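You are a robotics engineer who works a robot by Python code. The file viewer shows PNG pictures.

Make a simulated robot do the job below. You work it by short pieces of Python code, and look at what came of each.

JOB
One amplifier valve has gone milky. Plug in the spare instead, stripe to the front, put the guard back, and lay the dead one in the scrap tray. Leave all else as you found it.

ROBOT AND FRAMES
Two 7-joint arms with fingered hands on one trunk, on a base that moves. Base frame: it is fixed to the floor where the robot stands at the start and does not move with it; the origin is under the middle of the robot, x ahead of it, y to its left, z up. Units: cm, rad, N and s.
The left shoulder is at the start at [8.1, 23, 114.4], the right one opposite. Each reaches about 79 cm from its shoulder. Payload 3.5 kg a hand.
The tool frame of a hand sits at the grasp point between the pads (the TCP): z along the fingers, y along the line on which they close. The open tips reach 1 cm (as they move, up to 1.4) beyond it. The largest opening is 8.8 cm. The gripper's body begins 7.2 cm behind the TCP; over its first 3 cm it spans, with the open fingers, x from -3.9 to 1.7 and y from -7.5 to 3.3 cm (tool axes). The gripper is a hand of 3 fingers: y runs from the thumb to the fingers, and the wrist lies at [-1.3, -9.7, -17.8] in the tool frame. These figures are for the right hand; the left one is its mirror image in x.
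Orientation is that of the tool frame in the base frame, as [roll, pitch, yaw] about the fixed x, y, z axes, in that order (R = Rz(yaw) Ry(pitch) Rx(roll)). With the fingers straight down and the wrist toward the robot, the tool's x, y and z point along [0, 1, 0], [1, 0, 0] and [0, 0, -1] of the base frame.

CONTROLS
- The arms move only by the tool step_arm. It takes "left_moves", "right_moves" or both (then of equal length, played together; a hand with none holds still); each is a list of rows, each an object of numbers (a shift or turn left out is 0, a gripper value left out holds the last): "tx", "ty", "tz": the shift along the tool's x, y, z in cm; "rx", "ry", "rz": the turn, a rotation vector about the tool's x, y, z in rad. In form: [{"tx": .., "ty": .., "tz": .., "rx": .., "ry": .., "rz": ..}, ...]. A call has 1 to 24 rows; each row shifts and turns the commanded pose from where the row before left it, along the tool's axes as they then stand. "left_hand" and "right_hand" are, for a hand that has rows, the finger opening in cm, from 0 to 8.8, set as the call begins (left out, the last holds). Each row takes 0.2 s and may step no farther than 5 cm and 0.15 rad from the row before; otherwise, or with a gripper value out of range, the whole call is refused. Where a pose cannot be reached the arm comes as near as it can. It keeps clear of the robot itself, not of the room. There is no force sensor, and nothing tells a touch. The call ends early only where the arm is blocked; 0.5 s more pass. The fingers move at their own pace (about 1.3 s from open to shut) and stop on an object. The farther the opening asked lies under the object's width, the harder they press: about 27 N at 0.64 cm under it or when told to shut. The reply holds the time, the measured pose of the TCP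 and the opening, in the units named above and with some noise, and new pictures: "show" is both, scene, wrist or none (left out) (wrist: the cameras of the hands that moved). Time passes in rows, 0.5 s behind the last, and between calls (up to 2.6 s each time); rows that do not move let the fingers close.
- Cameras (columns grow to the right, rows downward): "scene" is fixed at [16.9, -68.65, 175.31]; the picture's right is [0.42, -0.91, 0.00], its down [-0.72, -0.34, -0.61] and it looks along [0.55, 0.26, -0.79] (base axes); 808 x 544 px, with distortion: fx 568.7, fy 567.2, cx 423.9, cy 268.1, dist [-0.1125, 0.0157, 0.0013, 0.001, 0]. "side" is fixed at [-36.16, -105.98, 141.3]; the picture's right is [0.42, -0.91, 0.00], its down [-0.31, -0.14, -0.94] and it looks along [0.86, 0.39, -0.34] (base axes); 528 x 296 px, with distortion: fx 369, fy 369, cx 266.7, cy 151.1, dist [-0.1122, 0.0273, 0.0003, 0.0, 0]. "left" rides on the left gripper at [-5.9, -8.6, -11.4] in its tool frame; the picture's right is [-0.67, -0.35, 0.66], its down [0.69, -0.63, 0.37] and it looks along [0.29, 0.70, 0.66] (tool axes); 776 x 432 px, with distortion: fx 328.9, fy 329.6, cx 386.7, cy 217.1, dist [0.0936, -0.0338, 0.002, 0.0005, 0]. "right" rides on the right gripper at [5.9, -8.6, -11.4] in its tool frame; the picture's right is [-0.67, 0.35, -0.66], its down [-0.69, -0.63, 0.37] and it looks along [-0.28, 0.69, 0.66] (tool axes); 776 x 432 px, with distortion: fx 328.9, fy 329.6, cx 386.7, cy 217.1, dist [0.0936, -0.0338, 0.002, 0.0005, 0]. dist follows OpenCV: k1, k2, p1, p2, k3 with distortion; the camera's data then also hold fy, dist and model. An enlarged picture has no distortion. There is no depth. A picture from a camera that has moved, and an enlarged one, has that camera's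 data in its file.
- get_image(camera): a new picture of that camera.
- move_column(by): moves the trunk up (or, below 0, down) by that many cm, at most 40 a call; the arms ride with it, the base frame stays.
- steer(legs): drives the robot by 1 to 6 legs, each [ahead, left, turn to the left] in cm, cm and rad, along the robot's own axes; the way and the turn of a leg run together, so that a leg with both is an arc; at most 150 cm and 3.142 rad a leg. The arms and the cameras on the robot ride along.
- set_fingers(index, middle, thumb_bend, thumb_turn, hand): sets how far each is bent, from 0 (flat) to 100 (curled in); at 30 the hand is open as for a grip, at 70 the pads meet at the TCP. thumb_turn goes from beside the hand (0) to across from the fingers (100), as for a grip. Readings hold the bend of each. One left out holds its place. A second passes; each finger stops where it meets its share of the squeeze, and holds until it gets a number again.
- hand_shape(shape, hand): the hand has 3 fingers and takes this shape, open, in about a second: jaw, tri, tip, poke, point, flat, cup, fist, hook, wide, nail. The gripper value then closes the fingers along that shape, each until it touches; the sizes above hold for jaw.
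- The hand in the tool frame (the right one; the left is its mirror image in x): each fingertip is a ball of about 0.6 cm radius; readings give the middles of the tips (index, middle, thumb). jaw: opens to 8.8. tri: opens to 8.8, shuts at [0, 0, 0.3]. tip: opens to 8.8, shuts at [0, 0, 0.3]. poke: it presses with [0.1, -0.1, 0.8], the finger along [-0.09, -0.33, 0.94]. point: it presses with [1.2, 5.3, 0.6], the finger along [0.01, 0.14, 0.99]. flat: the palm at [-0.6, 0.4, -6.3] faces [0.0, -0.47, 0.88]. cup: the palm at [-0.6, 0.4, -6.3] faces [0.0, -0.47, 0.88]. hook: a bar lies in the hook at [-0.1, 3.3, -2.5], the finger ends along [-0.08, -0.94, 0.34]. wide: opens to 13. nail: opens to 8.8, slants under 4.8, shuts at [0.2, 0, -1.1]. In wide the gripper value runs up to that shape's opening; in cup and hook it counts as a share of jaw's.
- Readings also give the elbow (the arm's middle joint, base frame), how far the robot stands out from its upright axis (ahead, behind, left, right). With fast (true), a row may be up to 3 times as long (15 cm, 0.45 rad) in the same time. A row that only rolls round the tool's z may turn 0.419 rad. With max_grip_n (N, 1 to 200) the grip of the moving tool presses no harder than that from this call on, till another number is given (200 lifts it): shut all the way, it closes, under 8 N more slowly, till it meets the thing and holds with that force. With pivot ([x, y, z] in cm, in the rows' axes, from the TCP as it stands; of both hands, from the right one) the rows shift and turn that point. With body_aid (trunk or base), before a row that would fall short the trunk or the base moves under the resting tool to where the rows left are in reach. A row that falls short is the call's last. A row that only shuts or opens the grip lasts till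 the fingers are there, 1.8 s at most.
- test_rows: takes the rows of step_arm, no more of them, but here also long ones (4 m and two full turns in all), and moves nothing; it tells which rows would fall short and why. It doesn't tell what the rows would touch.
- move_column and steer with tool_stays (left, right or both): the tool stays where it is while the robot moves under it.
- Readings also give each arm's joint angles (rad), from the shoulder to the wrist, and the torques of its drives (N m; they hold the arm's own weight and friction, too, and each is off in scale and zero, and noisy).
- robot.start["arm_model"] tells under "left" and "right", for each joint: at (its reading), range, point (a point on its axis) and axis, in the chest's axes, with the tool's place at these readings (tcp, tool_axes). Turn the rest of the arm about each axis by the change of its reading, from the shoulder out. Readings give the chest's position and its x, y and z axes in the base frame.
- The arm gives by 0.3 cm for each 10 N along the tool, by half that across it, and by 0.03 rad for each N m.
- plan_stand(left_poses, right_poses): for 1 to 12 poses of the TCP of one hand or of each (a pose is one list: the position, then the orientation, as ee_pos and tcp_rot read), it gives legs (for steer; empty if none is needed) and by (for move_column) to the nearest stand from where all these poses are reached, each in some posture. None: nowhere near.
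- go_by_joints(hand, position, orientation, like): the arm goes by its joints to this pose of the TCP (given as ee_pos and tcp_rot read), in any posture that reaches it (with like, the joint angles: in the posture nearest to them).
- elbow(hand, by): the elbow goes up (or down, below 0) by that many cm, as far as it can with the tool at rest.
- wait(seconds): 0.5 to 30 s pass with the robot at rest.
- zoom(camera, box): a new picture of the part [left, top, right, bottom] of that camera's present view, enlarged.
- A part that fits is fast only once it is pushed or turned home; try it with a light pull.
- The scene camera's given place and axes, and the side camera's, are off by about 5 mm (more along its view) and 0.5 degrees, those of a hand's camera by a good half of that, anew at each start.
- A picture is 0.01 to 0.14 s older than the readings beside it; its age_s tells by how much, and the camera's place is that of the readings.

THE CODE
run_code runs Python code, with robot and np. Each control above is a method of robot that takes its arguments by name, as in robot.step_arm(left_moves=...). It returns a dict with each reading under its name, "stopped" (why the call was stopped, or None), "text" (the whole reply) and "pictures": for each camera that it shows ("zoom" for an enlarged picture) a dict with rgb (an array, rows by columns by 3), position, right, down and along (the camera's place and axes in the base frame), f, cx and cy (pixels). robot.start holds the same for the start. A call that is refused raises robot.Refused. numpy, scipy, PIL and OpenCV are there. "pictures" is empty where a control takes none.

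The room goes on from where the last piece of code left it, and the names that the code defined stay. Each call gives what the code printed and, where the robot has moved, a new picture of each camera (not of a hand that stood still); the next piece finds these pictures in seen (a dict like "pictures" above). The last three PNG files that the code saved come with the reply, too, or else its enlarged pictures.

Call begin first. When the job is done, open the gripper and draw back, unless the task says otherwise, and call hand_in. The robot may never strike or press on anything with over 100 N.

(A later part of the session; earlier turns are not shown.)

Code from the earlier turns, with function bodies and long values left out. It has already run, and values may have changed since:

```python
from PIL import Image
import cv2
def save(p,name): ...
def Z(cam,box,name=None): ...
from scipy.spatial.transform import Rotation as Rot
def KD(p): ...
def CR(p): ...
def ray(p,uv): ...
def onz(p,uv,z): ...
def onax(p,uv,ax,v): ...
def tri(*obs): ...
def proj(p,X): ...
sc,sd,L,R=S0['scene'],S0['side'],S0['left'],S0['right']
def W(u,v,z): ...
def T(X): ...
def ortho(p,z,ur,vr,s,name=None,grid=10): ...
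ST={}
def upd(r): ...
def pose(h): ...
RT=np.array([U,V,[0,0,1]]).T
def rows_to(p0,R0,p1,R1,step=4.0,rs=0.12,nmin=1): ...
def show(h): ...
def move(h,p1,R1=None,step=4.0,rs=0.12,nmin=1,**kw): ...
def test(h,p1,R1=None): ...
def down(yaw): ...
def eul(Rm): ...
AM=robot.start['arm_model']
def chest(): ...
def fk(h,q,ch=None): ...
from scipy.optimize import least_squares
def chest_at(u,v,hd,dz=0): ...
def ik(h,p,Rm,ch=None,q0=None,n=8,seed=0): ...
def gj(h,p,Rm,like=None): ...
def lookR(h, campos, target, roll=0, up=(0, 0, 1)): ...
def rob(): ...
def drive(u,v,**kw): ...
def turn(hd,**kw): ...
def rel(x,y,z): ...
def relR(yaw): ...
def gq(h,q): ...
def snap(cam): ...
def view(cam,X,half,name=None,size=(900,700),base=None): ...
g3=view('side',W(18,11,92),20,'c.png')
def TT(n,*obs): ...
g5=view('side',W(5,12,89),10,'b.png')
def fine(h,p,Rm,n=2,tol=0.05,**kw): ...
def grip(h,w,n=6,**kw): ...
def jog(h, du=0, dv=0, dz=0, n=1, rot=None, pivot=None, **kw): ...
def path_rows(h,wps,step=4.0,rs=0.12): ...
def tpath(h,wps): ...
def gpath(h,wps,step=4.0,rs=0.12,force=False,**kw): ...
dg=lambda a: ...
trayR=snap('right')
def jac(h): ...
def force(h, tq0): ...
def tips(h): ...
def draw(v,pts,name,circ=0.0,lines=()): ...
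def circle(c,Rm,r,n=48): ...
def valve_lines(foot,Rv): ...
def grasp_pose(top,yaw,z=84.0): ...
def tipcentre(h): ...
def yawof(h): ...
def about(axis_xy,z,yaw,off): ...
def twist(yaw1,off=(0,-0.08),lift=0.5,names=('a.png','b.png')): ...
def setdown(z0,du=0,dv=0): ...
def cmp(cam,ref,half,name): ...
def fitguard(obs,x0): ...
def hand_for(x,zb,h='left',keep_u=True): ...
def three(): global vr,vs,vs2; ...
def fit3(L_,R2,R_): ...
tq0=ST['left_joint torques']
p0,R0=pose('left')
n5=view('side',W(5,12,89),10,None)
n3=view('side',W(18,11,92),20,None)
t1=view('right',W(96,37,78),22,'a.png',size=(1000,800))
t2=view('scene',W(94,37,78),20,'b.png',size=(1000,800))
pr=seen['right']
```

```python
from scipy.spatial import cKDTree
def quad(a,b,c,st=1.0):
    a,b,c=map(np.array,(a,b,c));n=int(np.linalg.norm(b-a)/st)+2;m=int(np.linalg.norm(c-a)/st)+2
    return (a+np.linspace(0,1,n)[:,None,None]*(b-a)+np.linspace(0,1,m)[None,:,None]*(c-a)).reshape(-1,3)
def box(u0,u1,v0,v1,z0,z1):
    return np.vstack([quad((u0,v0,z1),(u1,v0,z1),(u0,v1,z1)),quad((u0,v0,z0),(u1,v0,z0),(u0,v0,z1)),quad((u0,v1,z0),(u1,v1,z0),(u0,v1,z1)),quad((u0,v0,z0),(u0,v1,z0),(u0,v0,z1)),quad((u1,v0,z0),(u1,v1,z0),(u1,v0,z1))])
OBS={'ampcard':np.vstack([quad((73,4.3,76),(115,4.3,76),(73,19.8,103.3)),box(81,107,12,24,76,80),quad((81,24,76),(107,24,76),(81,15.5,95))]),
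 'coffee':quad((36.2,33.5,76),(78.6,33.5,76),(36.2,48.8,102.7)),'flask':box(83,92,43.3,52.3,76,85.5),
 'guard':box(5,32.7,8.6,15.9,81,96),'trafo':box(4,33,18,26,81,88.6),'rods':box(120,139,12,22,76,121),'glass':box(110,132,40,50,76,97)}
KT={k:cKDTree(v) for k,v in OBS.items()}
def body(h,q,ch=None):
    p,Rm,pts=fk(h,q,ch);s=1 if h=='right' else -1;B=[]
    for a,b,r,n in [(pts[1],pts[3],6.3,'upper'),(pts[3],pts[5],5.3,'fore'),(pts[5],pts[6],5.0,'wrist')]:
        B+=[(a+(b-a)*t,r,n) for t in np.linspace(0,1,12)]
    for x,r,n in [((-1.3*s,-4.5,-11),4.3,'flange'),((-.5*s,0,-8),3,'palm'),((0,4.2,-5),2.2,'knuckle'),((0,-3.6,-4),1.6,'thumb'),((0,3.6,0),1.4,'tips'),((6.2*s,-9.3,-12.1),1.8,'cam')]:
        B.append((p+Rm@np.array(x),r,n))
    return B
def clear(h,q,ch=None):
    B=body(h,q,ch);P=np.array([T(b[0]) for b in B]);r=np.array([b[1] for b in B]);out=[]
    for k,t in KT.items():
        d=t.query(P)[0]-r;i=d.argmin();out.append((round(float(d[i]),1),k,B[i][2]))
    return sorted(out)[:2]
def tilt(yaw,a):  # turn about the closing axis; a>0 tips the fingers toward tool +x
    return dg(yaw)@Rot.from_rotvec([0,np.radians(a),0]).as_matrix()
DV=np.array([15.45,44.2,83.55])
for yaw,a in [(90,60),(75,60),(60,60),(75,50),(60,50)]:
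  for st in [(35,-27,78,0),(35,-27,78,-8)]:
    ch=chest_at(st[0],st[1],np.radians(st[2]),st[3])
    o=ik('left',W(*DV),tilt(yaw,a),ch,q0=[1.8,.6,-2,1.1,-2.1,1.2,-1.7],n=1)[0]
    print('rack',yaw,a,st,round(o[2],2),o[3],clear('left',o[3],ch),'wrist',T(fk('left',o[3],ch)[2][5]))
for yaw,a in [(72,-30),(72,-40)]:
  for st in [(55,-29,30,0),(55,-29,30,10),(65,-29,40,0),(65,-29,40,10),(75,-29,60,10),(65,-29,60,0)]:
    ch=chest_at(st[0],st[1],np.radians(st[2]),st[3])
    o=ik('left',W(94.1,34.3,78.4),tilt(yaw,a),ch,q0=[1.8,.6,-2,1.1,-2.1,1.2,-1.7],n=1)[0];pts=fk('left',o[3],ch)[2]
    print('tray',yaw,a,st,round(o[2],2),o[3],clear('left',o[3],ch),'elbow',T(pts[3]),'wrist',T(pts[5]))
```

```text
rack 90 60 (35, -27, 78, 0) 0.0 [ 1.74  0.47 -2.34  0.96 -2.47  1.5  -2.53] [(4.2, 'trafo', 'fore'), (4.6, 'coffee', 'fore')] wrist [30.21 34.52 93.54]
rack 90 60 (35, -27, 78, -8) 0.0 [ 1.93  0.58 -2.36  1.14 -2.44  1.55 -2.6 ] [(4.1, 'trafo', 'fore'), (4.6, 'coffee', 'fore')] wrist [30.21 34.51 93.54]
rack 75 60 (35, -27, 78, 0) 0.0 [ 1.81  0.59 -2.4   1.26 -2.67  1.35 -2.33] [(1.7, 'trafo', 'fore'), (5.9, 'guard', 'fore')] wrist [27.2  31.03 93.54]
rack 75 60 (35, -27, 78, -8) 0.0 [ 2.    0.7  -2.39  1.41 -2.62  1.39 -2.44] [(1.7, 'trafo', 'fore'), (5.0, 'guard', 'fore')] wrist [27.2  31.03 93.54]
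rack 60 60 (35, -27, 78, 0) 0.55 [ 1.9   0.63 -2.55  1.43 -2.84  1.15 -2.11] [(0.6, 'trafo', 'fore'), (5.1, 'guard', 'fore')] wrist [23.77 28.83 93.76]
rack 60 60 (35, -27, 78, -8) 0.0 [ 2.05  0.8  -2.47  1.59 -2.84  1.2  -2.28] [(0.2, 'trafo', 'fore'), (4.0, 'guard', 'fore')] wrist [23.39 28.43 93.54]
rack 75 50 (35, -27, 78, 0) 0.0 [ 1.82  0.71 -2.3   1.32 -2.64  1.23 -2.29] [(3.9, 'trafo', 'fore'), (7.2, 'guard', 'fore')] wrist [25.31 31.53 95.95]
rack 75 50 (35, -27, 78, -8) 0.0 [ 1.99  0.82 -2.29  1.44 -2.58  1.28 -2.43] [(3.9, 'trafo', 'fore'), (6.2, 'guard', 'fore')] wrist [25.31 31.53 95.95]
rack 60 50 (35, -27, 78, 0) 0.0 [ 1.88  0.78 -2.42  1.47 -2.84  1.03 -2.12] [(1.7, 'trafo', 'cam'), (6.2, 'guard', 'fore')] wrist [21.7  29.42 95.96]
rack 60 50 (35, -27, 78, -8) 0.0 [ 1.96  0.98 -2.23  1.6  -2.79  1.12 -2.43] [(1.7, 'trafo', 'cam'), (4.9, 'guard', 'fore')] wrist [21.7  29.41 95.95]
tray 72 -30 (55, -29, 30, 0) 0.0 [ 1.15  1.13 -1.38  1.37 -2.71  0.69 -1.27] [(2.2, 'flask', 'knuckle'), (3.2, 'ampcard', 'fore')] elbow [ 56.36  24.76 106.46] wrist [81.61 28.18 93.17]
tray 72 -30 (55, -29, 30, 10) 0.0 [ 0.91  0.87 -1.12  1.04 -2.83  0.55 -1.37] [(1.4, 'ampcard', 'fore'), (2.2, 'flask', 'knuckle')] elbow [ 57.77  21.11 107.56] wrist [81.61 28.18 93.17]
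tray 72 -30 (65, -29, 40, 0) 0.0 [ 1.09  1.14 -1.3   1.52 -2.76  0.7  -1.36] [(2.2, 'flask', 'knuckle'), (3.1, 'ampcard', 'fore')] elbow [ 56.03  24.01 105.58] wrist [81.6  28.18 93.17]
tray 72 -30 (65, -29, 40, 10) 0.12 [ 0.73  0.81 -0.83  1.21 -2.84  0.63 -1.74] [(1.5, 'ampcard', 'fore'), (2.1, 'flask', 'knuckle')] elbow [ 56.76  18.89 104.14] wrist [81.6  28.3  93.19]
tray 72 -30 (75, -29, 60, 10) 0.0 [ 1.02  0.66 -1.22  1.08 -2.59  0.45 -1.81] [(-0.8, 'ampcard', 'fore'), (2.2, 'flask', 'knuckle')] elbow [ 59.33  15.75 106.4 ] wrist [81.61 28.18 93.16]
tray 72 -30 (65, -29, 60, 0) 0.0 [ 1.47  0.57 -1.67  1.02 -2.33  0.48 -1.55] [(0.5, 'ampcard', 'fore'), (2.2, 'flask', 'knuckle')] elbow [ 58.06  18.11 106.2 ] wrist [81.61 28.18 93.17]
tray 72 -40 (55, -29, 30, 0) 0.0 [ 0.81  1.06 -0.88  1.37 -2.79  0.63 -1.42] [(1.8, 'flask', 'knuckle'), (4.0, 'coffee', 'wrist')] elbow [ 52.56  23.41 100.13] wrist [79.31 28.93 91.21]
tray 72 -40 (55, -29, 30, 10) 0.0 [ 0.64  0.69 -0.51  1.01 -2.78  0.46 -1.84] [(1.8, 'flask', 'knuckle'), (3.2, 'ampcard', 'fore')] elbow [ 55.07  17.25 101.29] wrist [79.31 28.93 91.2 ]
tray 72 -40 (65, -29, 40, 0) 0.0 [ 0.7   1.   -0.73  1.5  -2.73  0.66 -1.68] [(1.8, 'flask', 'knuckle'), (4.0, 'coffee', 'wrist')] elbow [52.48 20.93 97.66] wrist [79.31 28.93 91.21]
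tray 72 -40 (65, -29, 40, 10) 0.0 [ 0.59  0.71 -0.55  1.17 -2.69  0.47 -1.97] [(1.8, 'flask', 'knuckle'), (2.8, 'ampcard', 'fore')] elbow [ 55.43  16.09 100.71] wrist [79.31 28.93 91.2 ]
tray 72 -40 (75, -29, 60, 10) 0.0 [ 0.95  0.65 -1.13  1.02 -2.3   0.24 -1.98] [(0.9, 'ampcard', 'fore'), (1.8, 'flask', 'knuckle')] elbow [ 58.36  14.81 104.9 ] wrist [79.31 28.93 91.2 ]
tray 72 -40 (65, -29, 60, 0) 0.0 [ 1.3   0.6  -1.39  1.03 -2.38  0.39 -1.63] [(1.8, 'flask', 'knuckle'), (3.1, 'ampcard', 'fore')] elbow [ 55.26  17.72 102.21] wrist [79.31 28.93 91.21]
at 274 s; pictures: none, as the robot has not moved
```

```python
gpath('right',[(W(88,6,116),dg(55))],step=4)
gpath('left',[(W(10,24,106),dg(100))],step=3,left_hand=6.2)
turn(np.radians(78))
drive(35,-27)
show('left');print(ST['stands out'])
RK=tilt(90,60)
gpath('left',[(W(16,42,103),tilt(90,20)),(W(16,44.15,96),RK)],step=3,rs=0.1)
print(clear('left',ST['left_joint angles']))
```

```text
every row is in reach
err [ 0.23 -0.25  0.09] [ 0. -0.  0.]
right T [ 88.23   5.75 116.09] x [-0.82  0.57 -0.  ] y [0.57 0.82 0.  ] z [ 0.  0. -1.] open 8.78 q [2.058, 2.258, -1.403, 1.906, -2.279, 1.901, -3.021] elbow [ 86.5  -28.01 120.58]
every row is in reach
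err [-0.07 -0.03  0.02] [-0. -0.  0.]
left T [  9.93  23.97 106.02] x [-0.98 -0.18  0.  ] y [-0.18  0.98 -0.  ] z [ 0. -0. -1.] open 6.03 q [2.183, 1.192, -1.852, 1.745, -2.037, 1.225, -2.304] elbow [ -7.83  -8.38 128.53]
[ 34.8  -33.65   1.36]
[6.544146713629244, 1.1701930989087606, 0.0] -> [ 35.08 -26.62   1.37]
left T [ 27.24  35.47 105.93] x [-0.99  0.11 -0.  ] y [0.11 0.99 0.  ] z [ 0.  0. -1.] open 6.03 q [2.185, 1.194, -1.852, 1.751, -2.039, 1.227, -2.302] elbow [  1.23   9.54 128.63]
[65.4, 25.5, 48.1, 61.6]
every row is in reach
err [ 0.07 -0.3   0.16] [ 0.    0.01 -0.  ]
left T [16.07 43.85 96.16] x [-0.5   0.    0.87] y [0. 1. 0.] z [-0.87  0.   -0.5 ] open 6.03 q [2.046, 0.616, -2.375, 1.23, -2.405, 1.578, -2.634] elbow [ 16.4   14.96 122.55]
[(9.1, 'coffee', 'wrist'), (10.0, 'trafo', 'cam')]
at 284 s; pictures: scene, right, left, side
```

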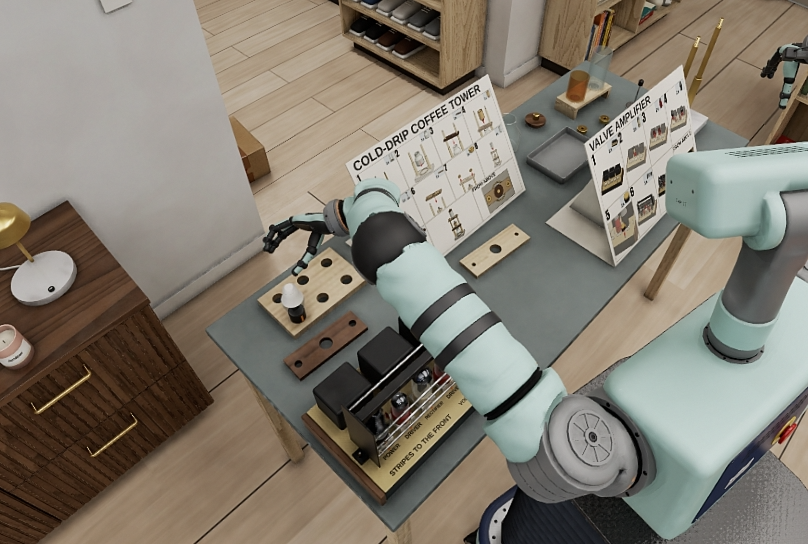

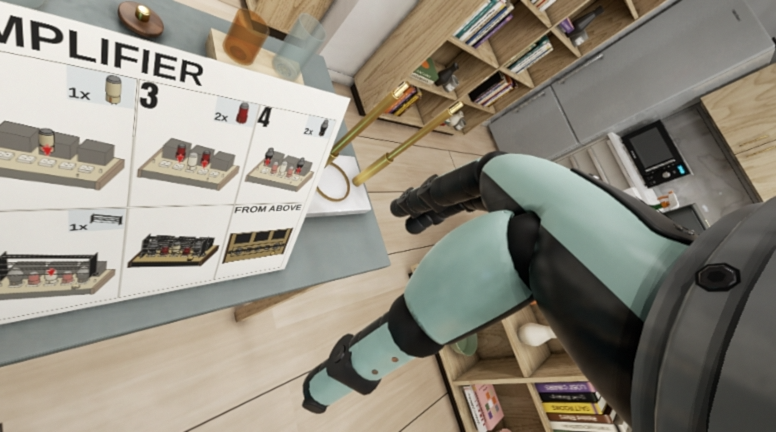

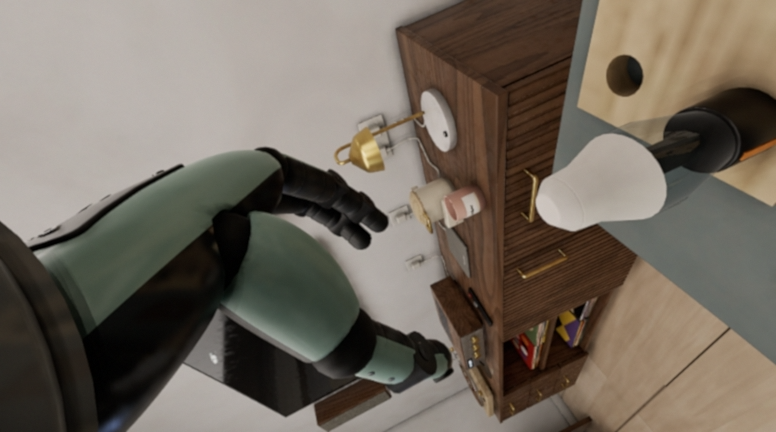

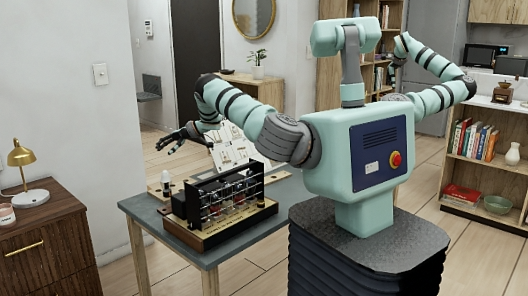

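```python
gpath('left',[(W(16.0,44.15,88),RK)],step=1.5)
print(clear('left',ST['left_joint angles']))
a=view('left',W(15.6,44.2,85),7,None,size=(800,800));draw(a,tips('left'),'a.png',0.5,lines=valve_lines(W(15.6,44.2,77.45),RT))
b=view('side',W(19,42,87),12,None,size=(900,800));draw(b,tips('left'),'b.png',0.5,lines=valve_lines(W(15.6,44.2,77.45),RT))
c=view('scene',W(18,43,86),10,'c.png',size=(800,800))
```

```text
every row is in reach
err [0.14 0.21 0.08] [ 0.   -0.01 -0.  ]
left T [16.14 44.36 88.08] x [-0.51  0.    0.86] y [0. 1. 0.] z [-0.86  0.   -0.51] open 6.03 q [1.862, 0.524, -2.372, 1.082, -2.424, 1.515, -2.539] elbow [ 17.8   16.07 116.05]
[(6.2, 'coffee', 'wrist'), (7.1, 'trafo', 'cam')]
at 285 s; pictures: scene, left, side, a.png, b.png, c.png
```

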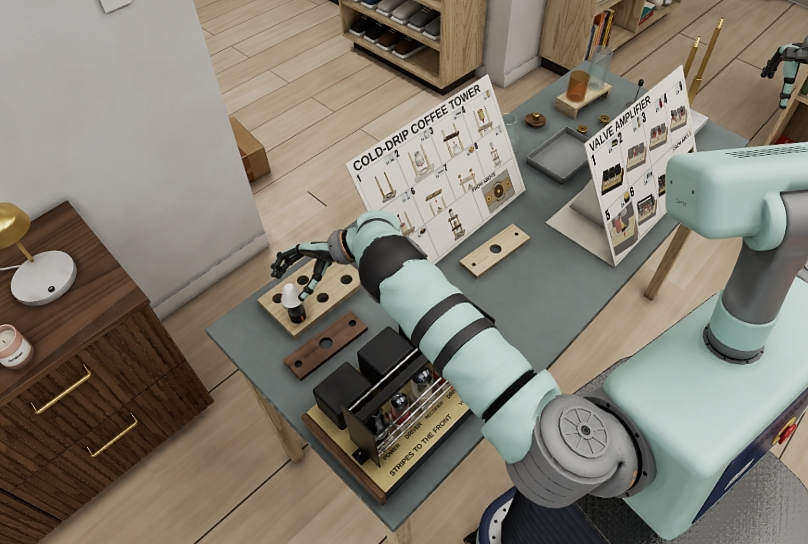

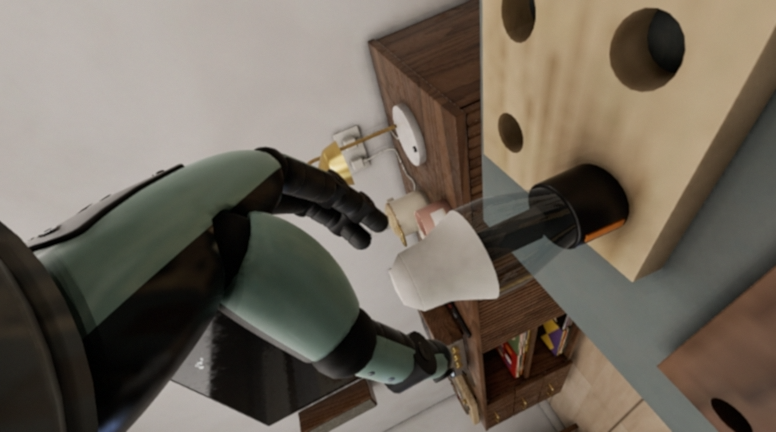

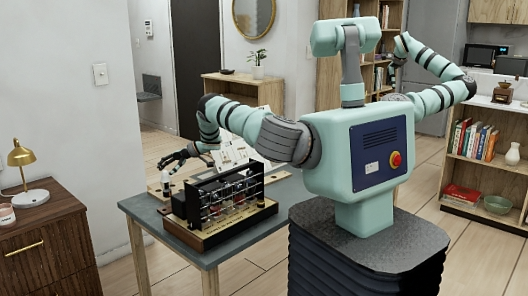

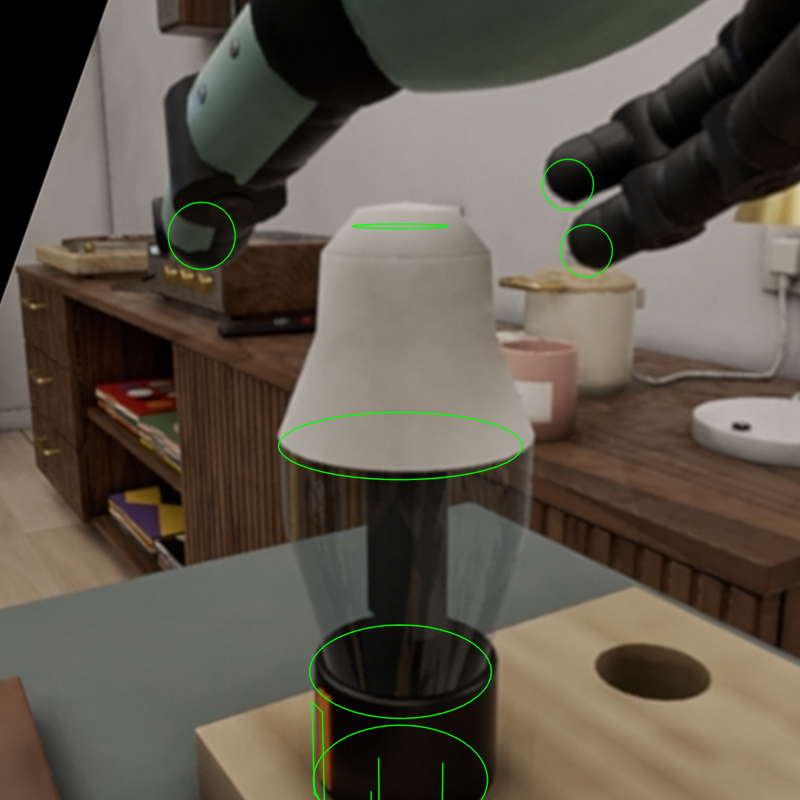

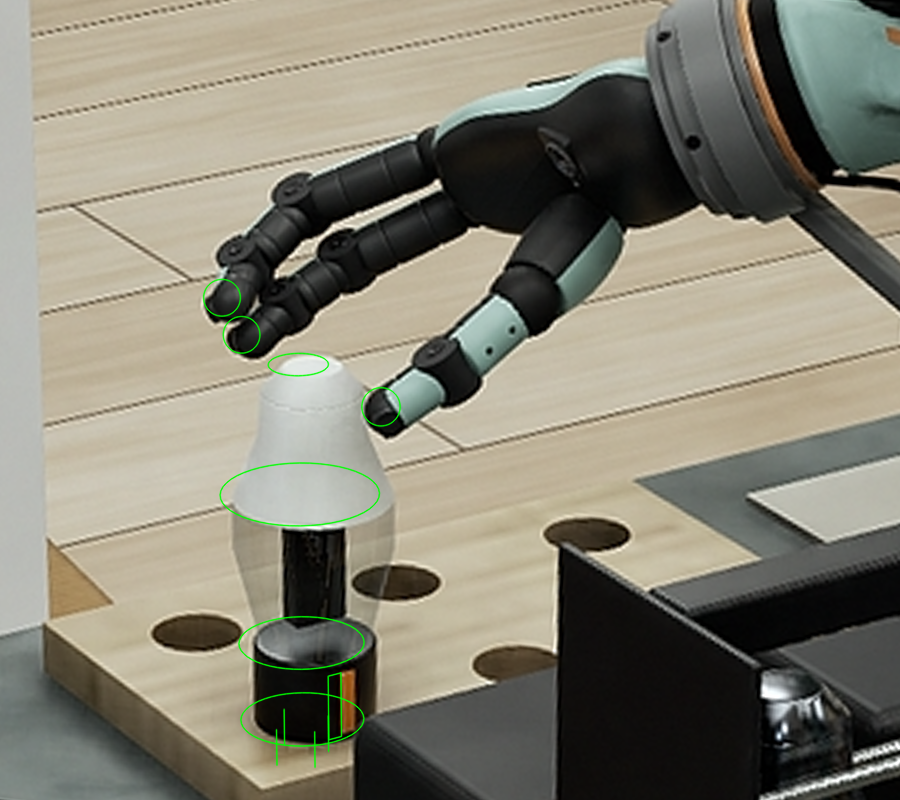

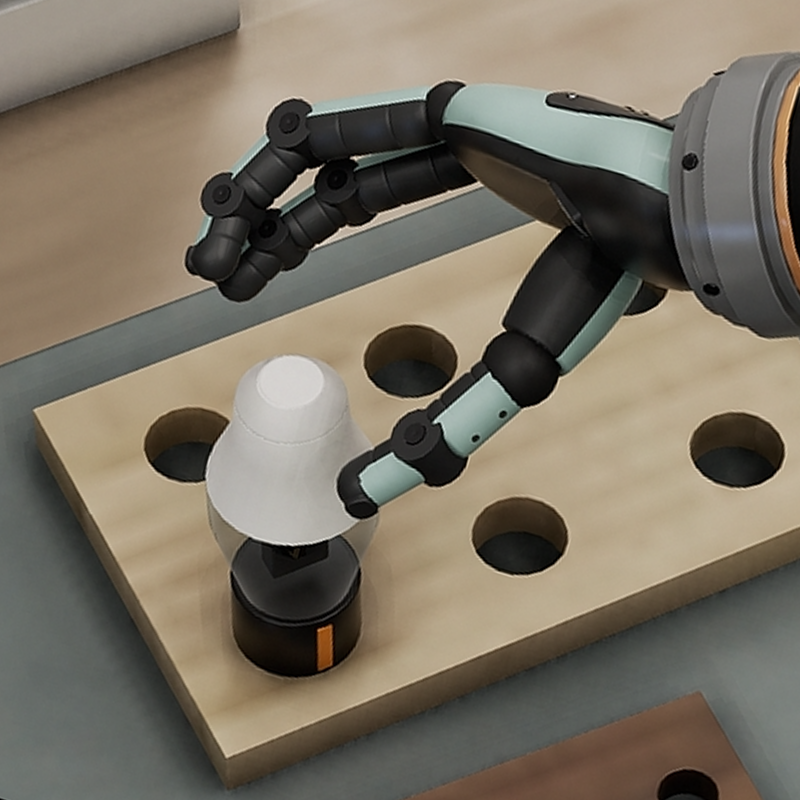

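```python
gpath('left',[(W(16.2,44.16,83.6),RK)],step=1)
fine('left',W(16.2,44.16,83.6),RK,n=1,tol=0.2)
print(clear('left',ST['left_joint angles']))
grip('left',0,10,max_grip_n=15)
PT=pose('left')
a=view('left',W(15.6,44.2,83),7,'a.png',size=(800,800))
b=view('side',W(17,43,83),8,'b.png',size=(800,800))
c=view('scene',W(16,43,84),7,'c.png',size=(800,800))
```

```text
every row is in reach
err [-0.    0.12 -0.24] [-0. -0.  0.]
left T [16.2  44.28 83.36] x [-0.5   0.    0.86] y [-0.  1. -0.] z [-0.86 -0.   -0.5 ] open 6.03 q [1.751, 0.457, -2.372, 0.967, -2.431, 1.484, -2.506] elbow [ 18.23  15.88 112.5 ]
err [ 0.1  -0.1   0.12] rot [ 0.01  0.   -0.  ]
[(4.2, 'trafo', 'fore'), (4.6, 'coffee', 'fore')]
opening 3.64 tips [[-0.53, 2.41, 0.34], [0.89, 2.47, 0.33], [0.04, -2.48, 0.23]] bend [53.0, 53.0, 55.0, 100.0]
at 290 s; pictures: scene, left, side, a.png, b.png, c.png
```

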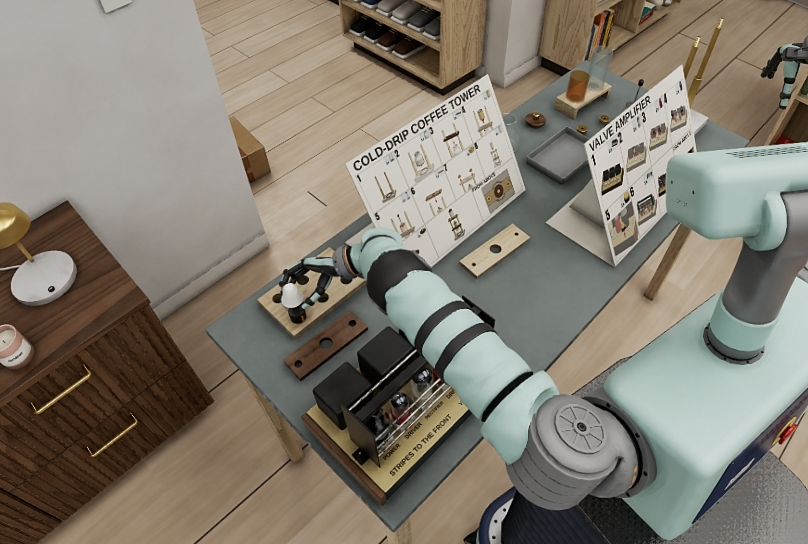

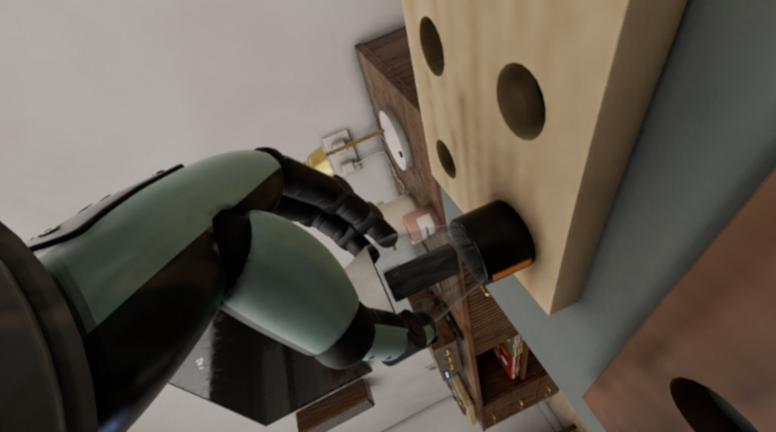

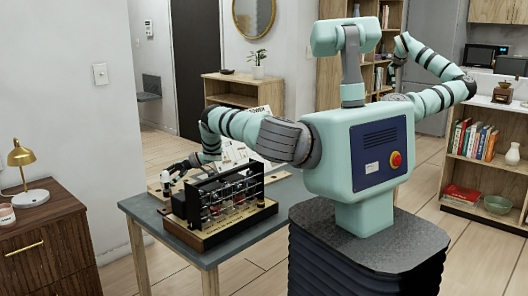

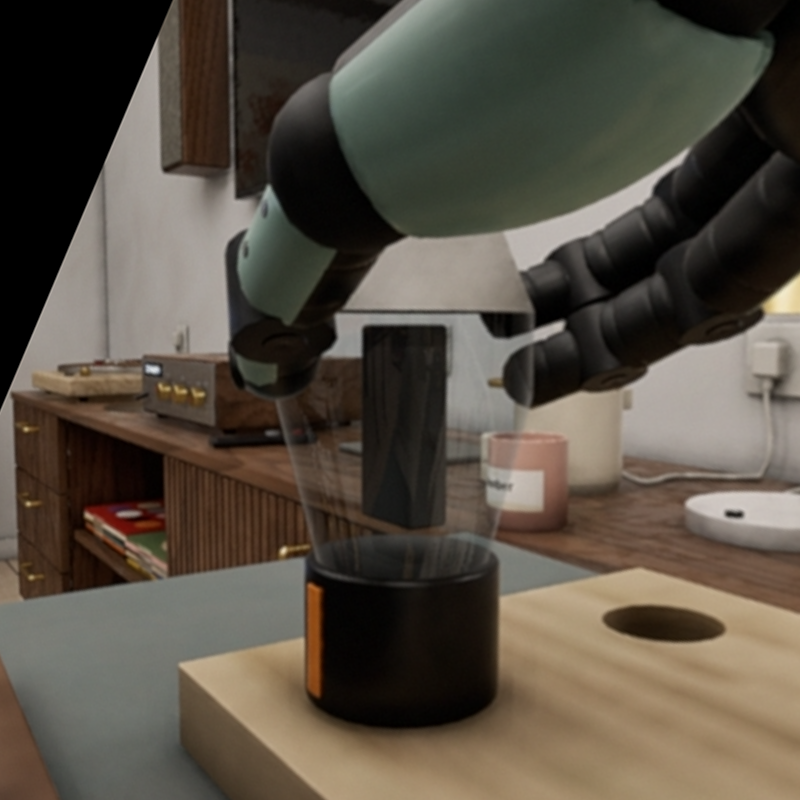

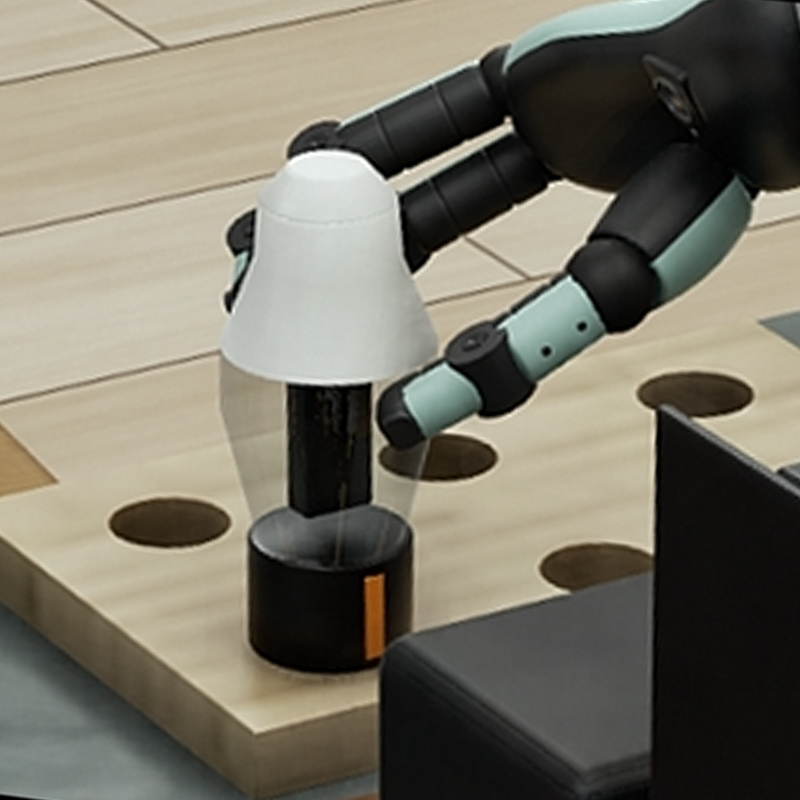

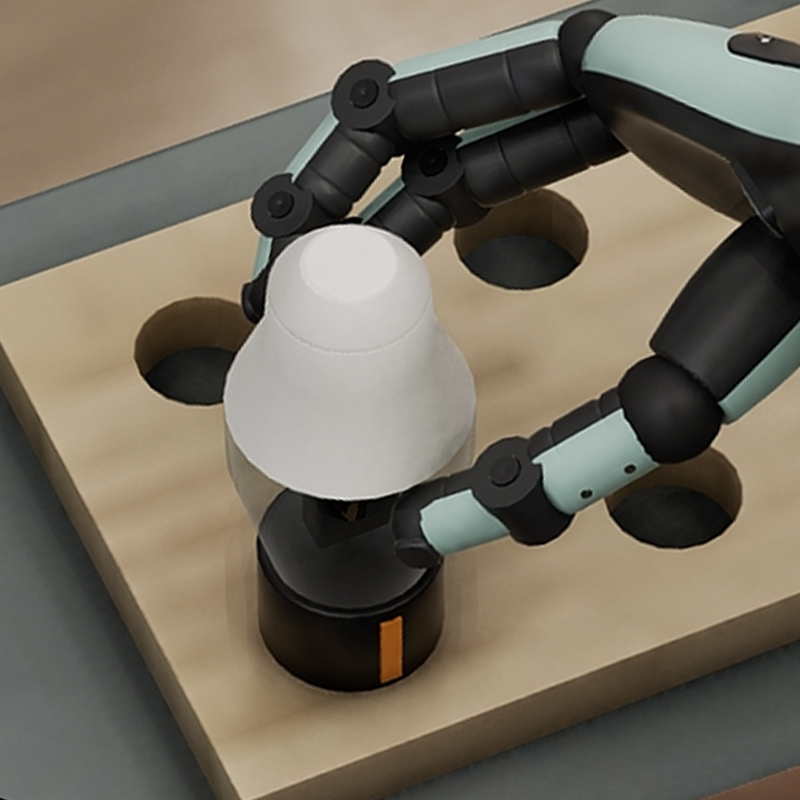

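```python
p0,R0=pose('left')
gpath('left',[(p0+[0,0,2.5],R0)],step=0.5)
hold0=snap('left')
gpath('left',[(p0+[0,0,16],R0),(W(22,30,114),R0)],step=2.5)
print(ST['left_opening'])
hold1=snap('left')
Image.fromarray(cv2.addWeighted(hold0['rgb'],.5,hold1['rgb'],.5,0)).save('b.png')
s2=snap('side');a,b,hd=rob()
im=ortho(s2,82,(0,75),(-65,10),10,None,5)
cv2.circle(im,(int(a*10),int((10-b)*10)),230,(255,0,0),1);Image.fromarray(im).save('a.png')
```

```text
every row is in reach
err [-0.17 -0.02 -0.05] [0. 0. 0.]
left T [16.14 44.06 86.16] x [-0.5  -0.    0.87] y [0. 1. 0.] z [-0.87  0.   -0.5 ] open 3.64 q [1.827, 0.496, -2.388, 1.058, -2.428, 1.51, -2.51] elbow [ 17.98  15.76 114.88]
every row is in reach
err [-0.04 -0.05  0.06] [0. 0. 0.]
left T [ 21.96  29.95 114.06] x [-0.5  -0.    0.87] y [0. 1. 0.] z [-0.87  0.   -0.5 ] open 3.63 q [2.649, 0.691, -2.382, 1.738, -2.224, 1.892, -2.775] elbow [ 16.53   5.02 137.94]
3.63
at 295 s; pictures: scene, left, side, b.png, a.png
```

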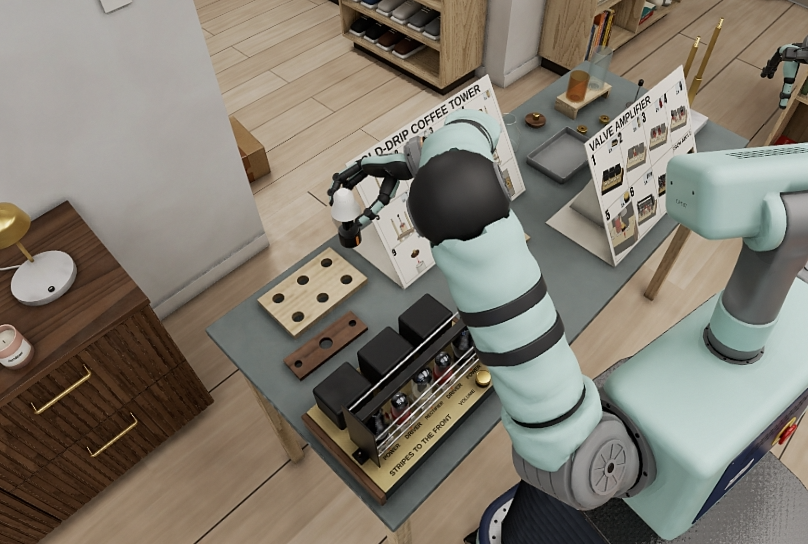

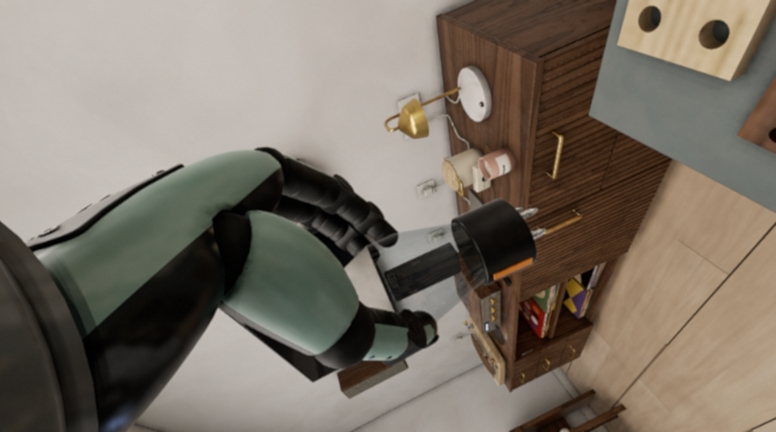

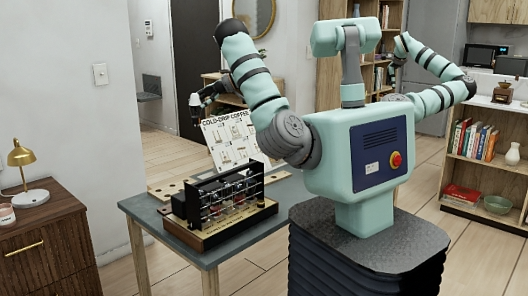

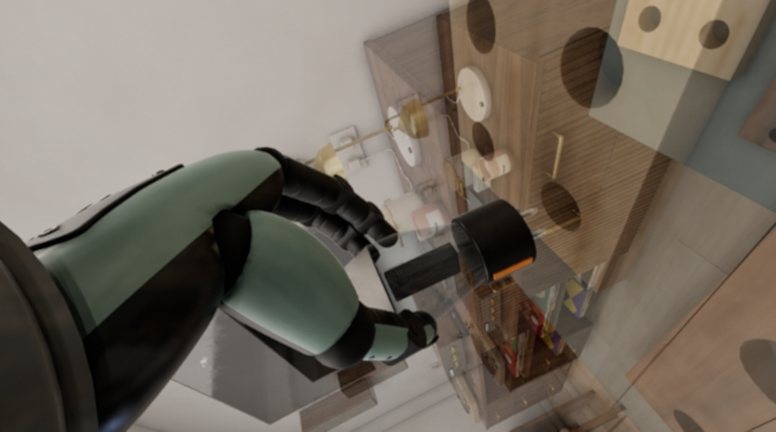

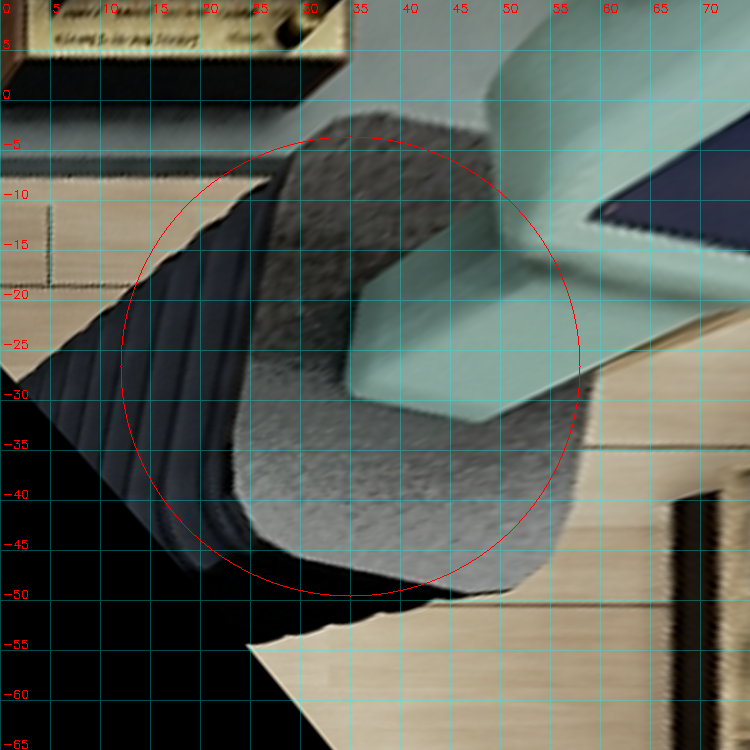

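```python
r=robot.wait(seconds=0.5); upd(r)
print(r['text'])
```

```text
time_s: 295.9
left_ee_pos: [64.84, -33.63, 114.08]
left_tcp_rot: [3.137, -1.05, 2.822]
left_opening: 3.63
left_shape: jaw
left_bend: [53.0, 53.0, 55.0, 100.0]
left_fingertips: [[-0.61, 2.41, 0.32], [0.89, 2.47, 0.33], [0.04, -2.48, 0.23]]
left_joint angles: [2.649, 0.689, -2.382, 1.738, -2.224, 1.892, -2.775]
left_joint torques: [8.22, 2.16, 1.89, -3.82, -0.47, -0.08, 0.15]
left_elbow: [51.77, -55.49, 137.94]
right_ee_pos: [125.62, -89.78, 115.92]
right_tcp_rot: [3.141, 0.002, 1.92]
right_opening: 8.78
right_shape: jaw
right_bend: [30.0, 30.0, 30.0, 97.0]
right_fingertips: [[0.48, 4.92, 0.18], [-0.91, 5.03, 0.32], [-0.08, -5.04, 0.1]]
right_joint angles: [2.058, 2.258, -1.396, 1.906, -2.281, 1.906, -3.025]
right_joint torques: [2.56, -4.17, 5.15, -2.54, -0.21, -0.23, -0.09]
right_elbow: [104.63, -116.7, 120.2]
trunk travel left (down, up): [-20.0, 25.5]
robot x, y, heading: [59.29, -91.43, 1.043]
stands out: [58.8, 25.5, 31.1, 61.6]
chest position: [60.6, -89.68, 112.2]
chest axes: [[0.4976, 0.8497, -0.1743], [-0.8628, 0.5056, 0.0016], [0.0895, 0.1496, 0.9847]]
at 296 s; pictures: scene, side
```

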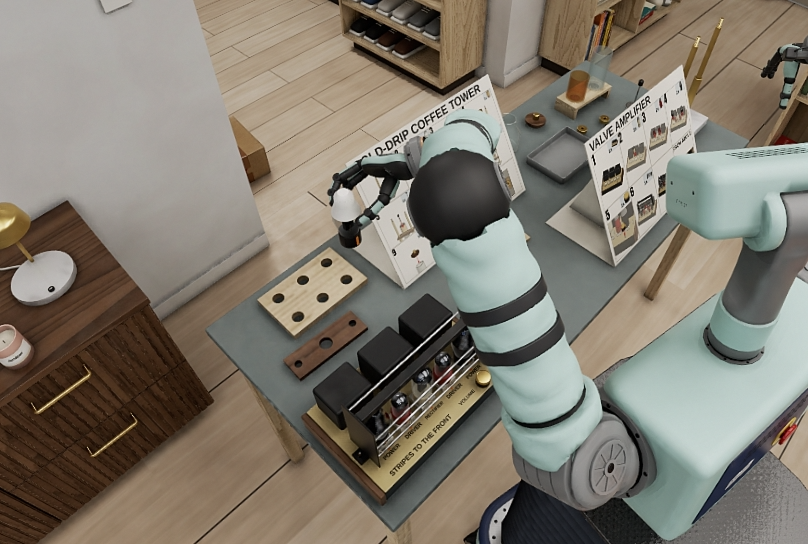

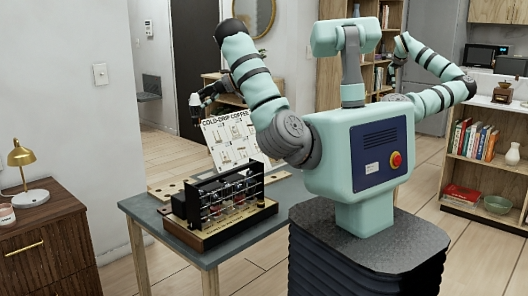

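```python
print(list(KT.keys()))
for k,t in KT.items(): print(k,np.round(t.data.min(0),1),np.round(t.data.max(0),1))
print(AM['left']['range'])
print(np.round(RT.T@tilt(90,60),2)); print(np.round(RT.T@tilt(65,-30),2))
v=view('scene',W(92,32,80),30,'a.png')
```

```text
['ampcard', 'coffee', 'flask', 'guard', 'trafo', 'rods', 'glass']
ampcard [73.   4.3 76. ] [115.   24.  103.3]
coffee [36.2 33.5 76. ] [ 78.6  48.8 102.7]
flask [83.  43.3 76. ] [92.  52.3 85.5]
guard [ 5.   8.6 81. ] [32.7 15.9 96. ]
trafo [ 4. 18. 81.] [33.  26.  88.6]
rods [120.  12.  76.] [139.  22. 121.]
glass [110.  40.  76.] [132.  50.  97.]
[[-1.15192, 2.96706], [-0.40143, 2.56563], [-2.56563, 2.56563], [0.03491, 2.51327], [-2.86234, 2.86234], [-2.86234, 2.86234], [-3.00197, 3.00197]]
[[-0.5   0.   -0.87]
 [ 0.    1.    0.  ]
 [ 0.87  0.   -0.5 ]]
[[-0.78  0.42  0.45]
 [ 0.37  0.91 -0.21]
 [-0.5   0.   -0.87]]
at 296 s; pictures: a.png
```

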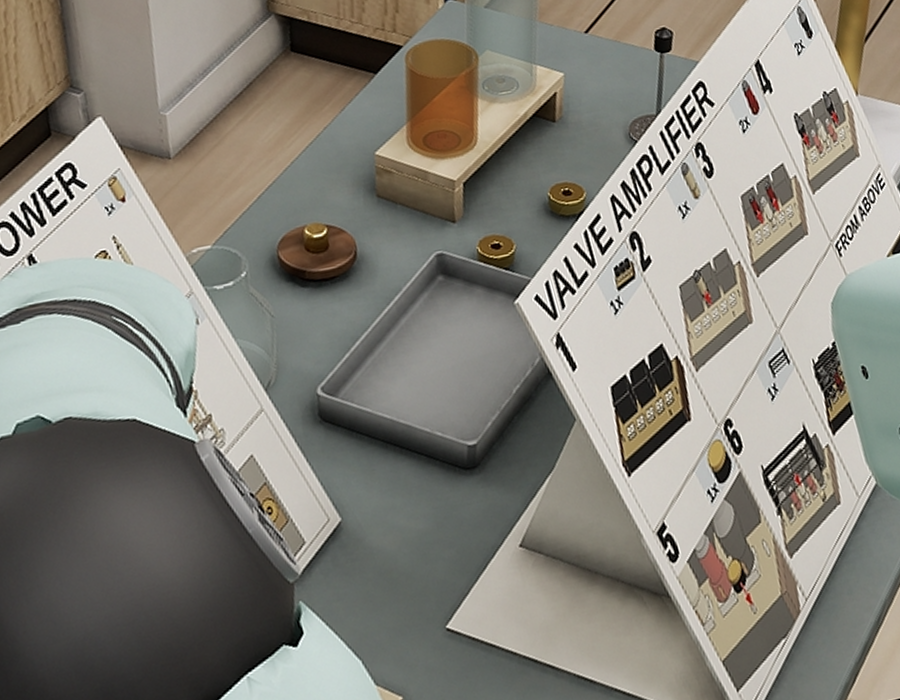

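```python
import time
rgL=np.array(AM['left']['range']);midL=rgL.mean(1);hwL=(rgL[:,1]-rgL[:,0])/2
def ik1(p,Rm,ch,q0,ez=None,w=0.15):
    def f(q):
        a,b,pts=fk('left',q,ch)
        e=[] if ez is None else [0.3*(pts[3][2]-ez)]
        return np.r_[a-p,30*Rot.from_matrix(b@Rm.T).as_rotvec(),w*((q-midL)/hwL)**3,e]
    s=least_squares(f,np.clip(q0,rgL[:,0]+.021,rgL[:,1]-.021),bounds=(rgL[:,0]+.02,rgL[:,1]-.02),max_nfev=40)
    return np.linalg.norm(s.fun[:6]),s.x
t0=time.time()
pf=W(94.1,34.0,78.5)
for (u,v,hd,dz) in [(55,-29,30,0),(65,-29,40,0),(60,-29,35,8),(65,-29,40,8),(72,-29,50,0)]:
    ch=chest_at(u,v,np.radians(hd),dz)
    for yaw in (65,75):
        Rf=tilt(yaw,-30)
        sols=[s for s in ik('left',pf,Rf,ch,q0=[1.2,1.0,-1,1,-1.5,1,-1],n=6) if not s[0]]
        for s in sols[:3]:
            q=s[3];pts=fk('left',q,ch)[2]
            print((u,v,hd,dz),yaw,np.round(q,2),'elb',np.round(T(pts[3])),clear('left',q,ch))
print(time.time()-t0)
```

```text
(55, -29, 30, 0) 65 [ 0.63  0.66 -0.15  1.33  0.82 -1.08  1.27] elb [55. 17. 91.] [(2.5, 'flask', 'knuckle'), (4.5, 'ampcard', 'fore')]
(55, -29, 30, 0) 65 [ 1.25  1.16 -1.56  1.35  0.8  -0.5   2.13] elb [ 57.  25. 108.] [(2.5, 'flask', 'knuckle'), (3.5, 'ampcard', 'fore')]
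(55, -29, 30, 0) 65 [ 1.24 -0.15  1.54  1.35  0.07 -1.26  0.02] elb [75.  1. 96.] [(-4.5, 'ampcard', 'fore'), (2.5, 'flask', 'knuckle')]
(55, -29, 30, 0) 75 [ 0.62  0.49  0.01  1.38  0.58 -1.23  1.42] elb [57. 14. 89.] [(2.2, 'ampcard', 'fore'), (2.5, 'flask', 'knuckle')]
(55, -29, 30, 0) 75 [ 1.03  1.1  -1.18  1.4   0.79 -0.83  2.21] elb [ 55.  24. 104.] [(2.5, 'flask', 'knuckle'), (3.1, 'ampcard', 'fore')]
(55, -29, 30, 0) 75 [ 1.24 -0.22  1.52  1.4  -0.08 -1.12  0.16] elb [75. -1. 96.] [(-4.8, 'ampcard', 'fore'), (2.5, 'flask', 'knuckle')]
(65, -29, 40, 0) 65 [ 0.8   1.03 -0.82  1.48  0.94 -0.77  1.59] elb [ 54.  22. 100.] [(2.5, 'flask', 'knuckle'), (4.7, 'ampcard', 'fore')]
(65, -29, 40, 0) 65 [ 1.08  1.15 -1.29  1.49  0.83 -0.57  1.9 ] elb [ 56.  24. 106.] [(2.5, 'flask', 'knuckle'), (3.8, 'ampcard', 'fore')]
(65, -29, 40, 0) 65 [ 1.25  1.17 -1.56  1.5   0.72 -0.48  2.11] elb [ 57.  25. 109.] [(2.5, 'flask', 'knuckle'), (3.2, 'ampcard', 'fore')]
(65, -29, 40, 0) 75 [ 0.55  0.53 -0.11  1.53  0.69 -1.24  1.4 ] elb [57. 13. 88.] [(2.1, 'ampcard', 'fore'), (2.5, 'flask', 'knuckle')]
(65, -29, 40, 0) 75 [ 0.89  1.06 -0.98  1.55  0.77 -0.88  2.04] elb [ 55.  23. 101.] [(2.5, 'flask', 'knuckle'), (3.2, 'ampcard', 'fore')]
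(65, -29, 40, 0) 75 [ 1.59 -0.28  2.07  1.55 -0.1  -1.13 -0.38] elb [ 84.   0. 103.] [(-4.2, 'ampcard', 'fore'), (2.5, 'flask', 'knuckle')]
(60, -29, 35, 8) 65 [ 0.72  0.82 -0.71  1.18  0.8  -0.63  1.45] elb [ 56.  20. 102.] [(2.5, 'flask', 'knuckle'), (3.0, 'ampcard', 'fore')]
(60, -29, 35, 8) 65 [ 0.99  0.98 -1.31  1.19  0.64 -0.43  1.97] elb [ 58.  23. 109.] [(2.4, 'ampcard', 'fore'), (2.5, 'flask', 'knuckle')]
(60, -29, 35, 8) 65 [ 1.19 -0.17  1.67  1.2   0.11 -1.09 -0.26] elb [ 76.   3. 102.] [(-4.5, 'ampcard', 'fore'), (2.5, 'flask', 'knuckle')]
(60, -29, 35, 8) 75 [ 0.57  0.48 -0.14  1.23  0.51 -0.93  1.35] elb [57. 13. 96.] [(0.3, 'ampcard', 'fore'), (2.5, 'flask', 'knuckle')]
(60, -29, 35, 8) 75 [ 1.04  0.97 -1.38  1.26  0.53 -0.63  2.37] elb [ 58.  23. 109.] [(1.0, 'ampcard', 'fore'), (2.5, 'flask', 'knuckle')]
(60, -29, 35, 8) 75 [ 1.22 -0.24  1.71  1.26 -0.   -0.93 -0.17] elb [ 77.   1. 103.] [(-4.0, 'ampcard', 'fore'), (2.5, 'flask', 'knuckle')]
(65, -29, 40, 8) 65 [ 0.91  0.97 -1.16  1.26  0.7  -0.46  1.78] elb [ 57.  22. 107.] [(2.5, 'ampcard', 'fore'), (2.5, 'flask', 'knuckle')]
(65, -29, 40, 8) 65 [ 0.99  0.99 -1.32  1.27  0.62 -0.42  1.95] elb [ 58.  22. 109.] [(2.3, 'ampcard', 'fore'), (2.5, 'flask', 'knuckle')]
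(65, -29, 40, 8) 65 [ 1.25 -0.21  1.79  1.27  0.12 -1.17 -0.38] elb [ 80.   3. 104.] [(-4.7, 'ampcard', 'fore'), (2.5, 'flask', 'knuckle')]
(65, -29, 40, 8) 75 [ 0.55  0.55 -0.27  1.31  0.58 -0.91  1.39] elb [57. 13. 96.] [(0.4, 'ampcard', 'fore'), (2.5, 'flask', 'knuckle')]
(65, -29, 40, 8) 75 [ 0.84  0.92 -1.05  1.32  0.56 -0.69  2.07] elb [ 57.  21. 106.] [(1.4, 'ampcard', 'fore'), (2.5, 'flask', 'knuckle')]
(65, -29, 40, 8) 75 [ 1.11 -0.3   1.54  1.33  0.11 -1.04 -0.1 ] elb [ 79.  -0. 101.] [(-4.0, 'ampcard', 'fore'), (2.5, 'flask', 'knuckle')]
(72, -29, 50, 0) 65 [ 1.08  1.07 -1.24  1.5   0.94 -0.57  1.67] elb [ 56.  22. 104.] [(2.5, 'flask', 'knuckle'), (3.2, 'ampcard', 'fore')]
(72, -29, 50, 0) 65 [ 1.28  1.1  -1.55  1.5   0.8  -0.44  1.92] elb [ 57.  22. 108.] [(2.5, 'ampcard', 'fore'), (2.5, 'flask', 'knuckle')]
(72, -29, 50, 0) 65 [ 1.3   1.1  -1.59  1.5   0.78 -0.43  1.95] elb [ 57.  23. 108.] [(2.4, 'ampcard', 'fore'), (2.5, 'flask', 'knuckle')]
(72, -29, 50, 0) 75 [ 0.78  0.89 -0.74  1.55  0.82 -0.96  1.72] elb [55. 18. 97.] [(2.5, 'flask', 'knuckle'), (2.6, 'ampcard', 'fore')]
(72, -29, 50, 0) 75 [ 1.02  1.04 -1.15  1.56  0.78 -0.79  1.99] elb [ 55.  21. 103.] [(2.2, 'ampcard', 'fore'), (2.5, 'flask', 'knuckle')]
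(72, -29, 50, 0) 75 [ 1.13  1.07 -1.33  1.56 -2.78  0.73 -1.41] elb [ 56.  22. 105.] [(1.9, 'ampcard', 'fore'), (2.5, 'flask', 'knuckle')]
14.776958465576172
at 296 s; pictures: none, as the robot has not moved
```

```python
sd=snap('side');s1=snap('scene')
for px in [(439,204),(505,243),(527,238)]:
    print(px,T(onz(sd,px,0)))
for px in [(772,146),(785,130),(800,115)]:
    print(px,T(onz(s1,px,0)))
robot.zoom(camera='side',box=[380,40,528,296])
robot.zoom(camera='scene',box=[660,0,808,200])
print(T(ST['right_ee_pos']),T(ST['right_elbow']))
```

```text
(439, 204) [240.26   6.02   0.  ]
(505, 243) [212.55 -50.32   0.  ]
(527, 238) [230.24 -61.6    0.  ]
(772, 146) [259.38   3.     0.  ]
(785, 130) [277.61   2.85   0.  ]
(800, 115) [297.26   1.52   0.  ]
[ 97.45  -4.03 115.92] [ 86.1  -36.22 120.2 ]
at 296 s; pictures: 652_zoom.png, 653_zoom.png
```

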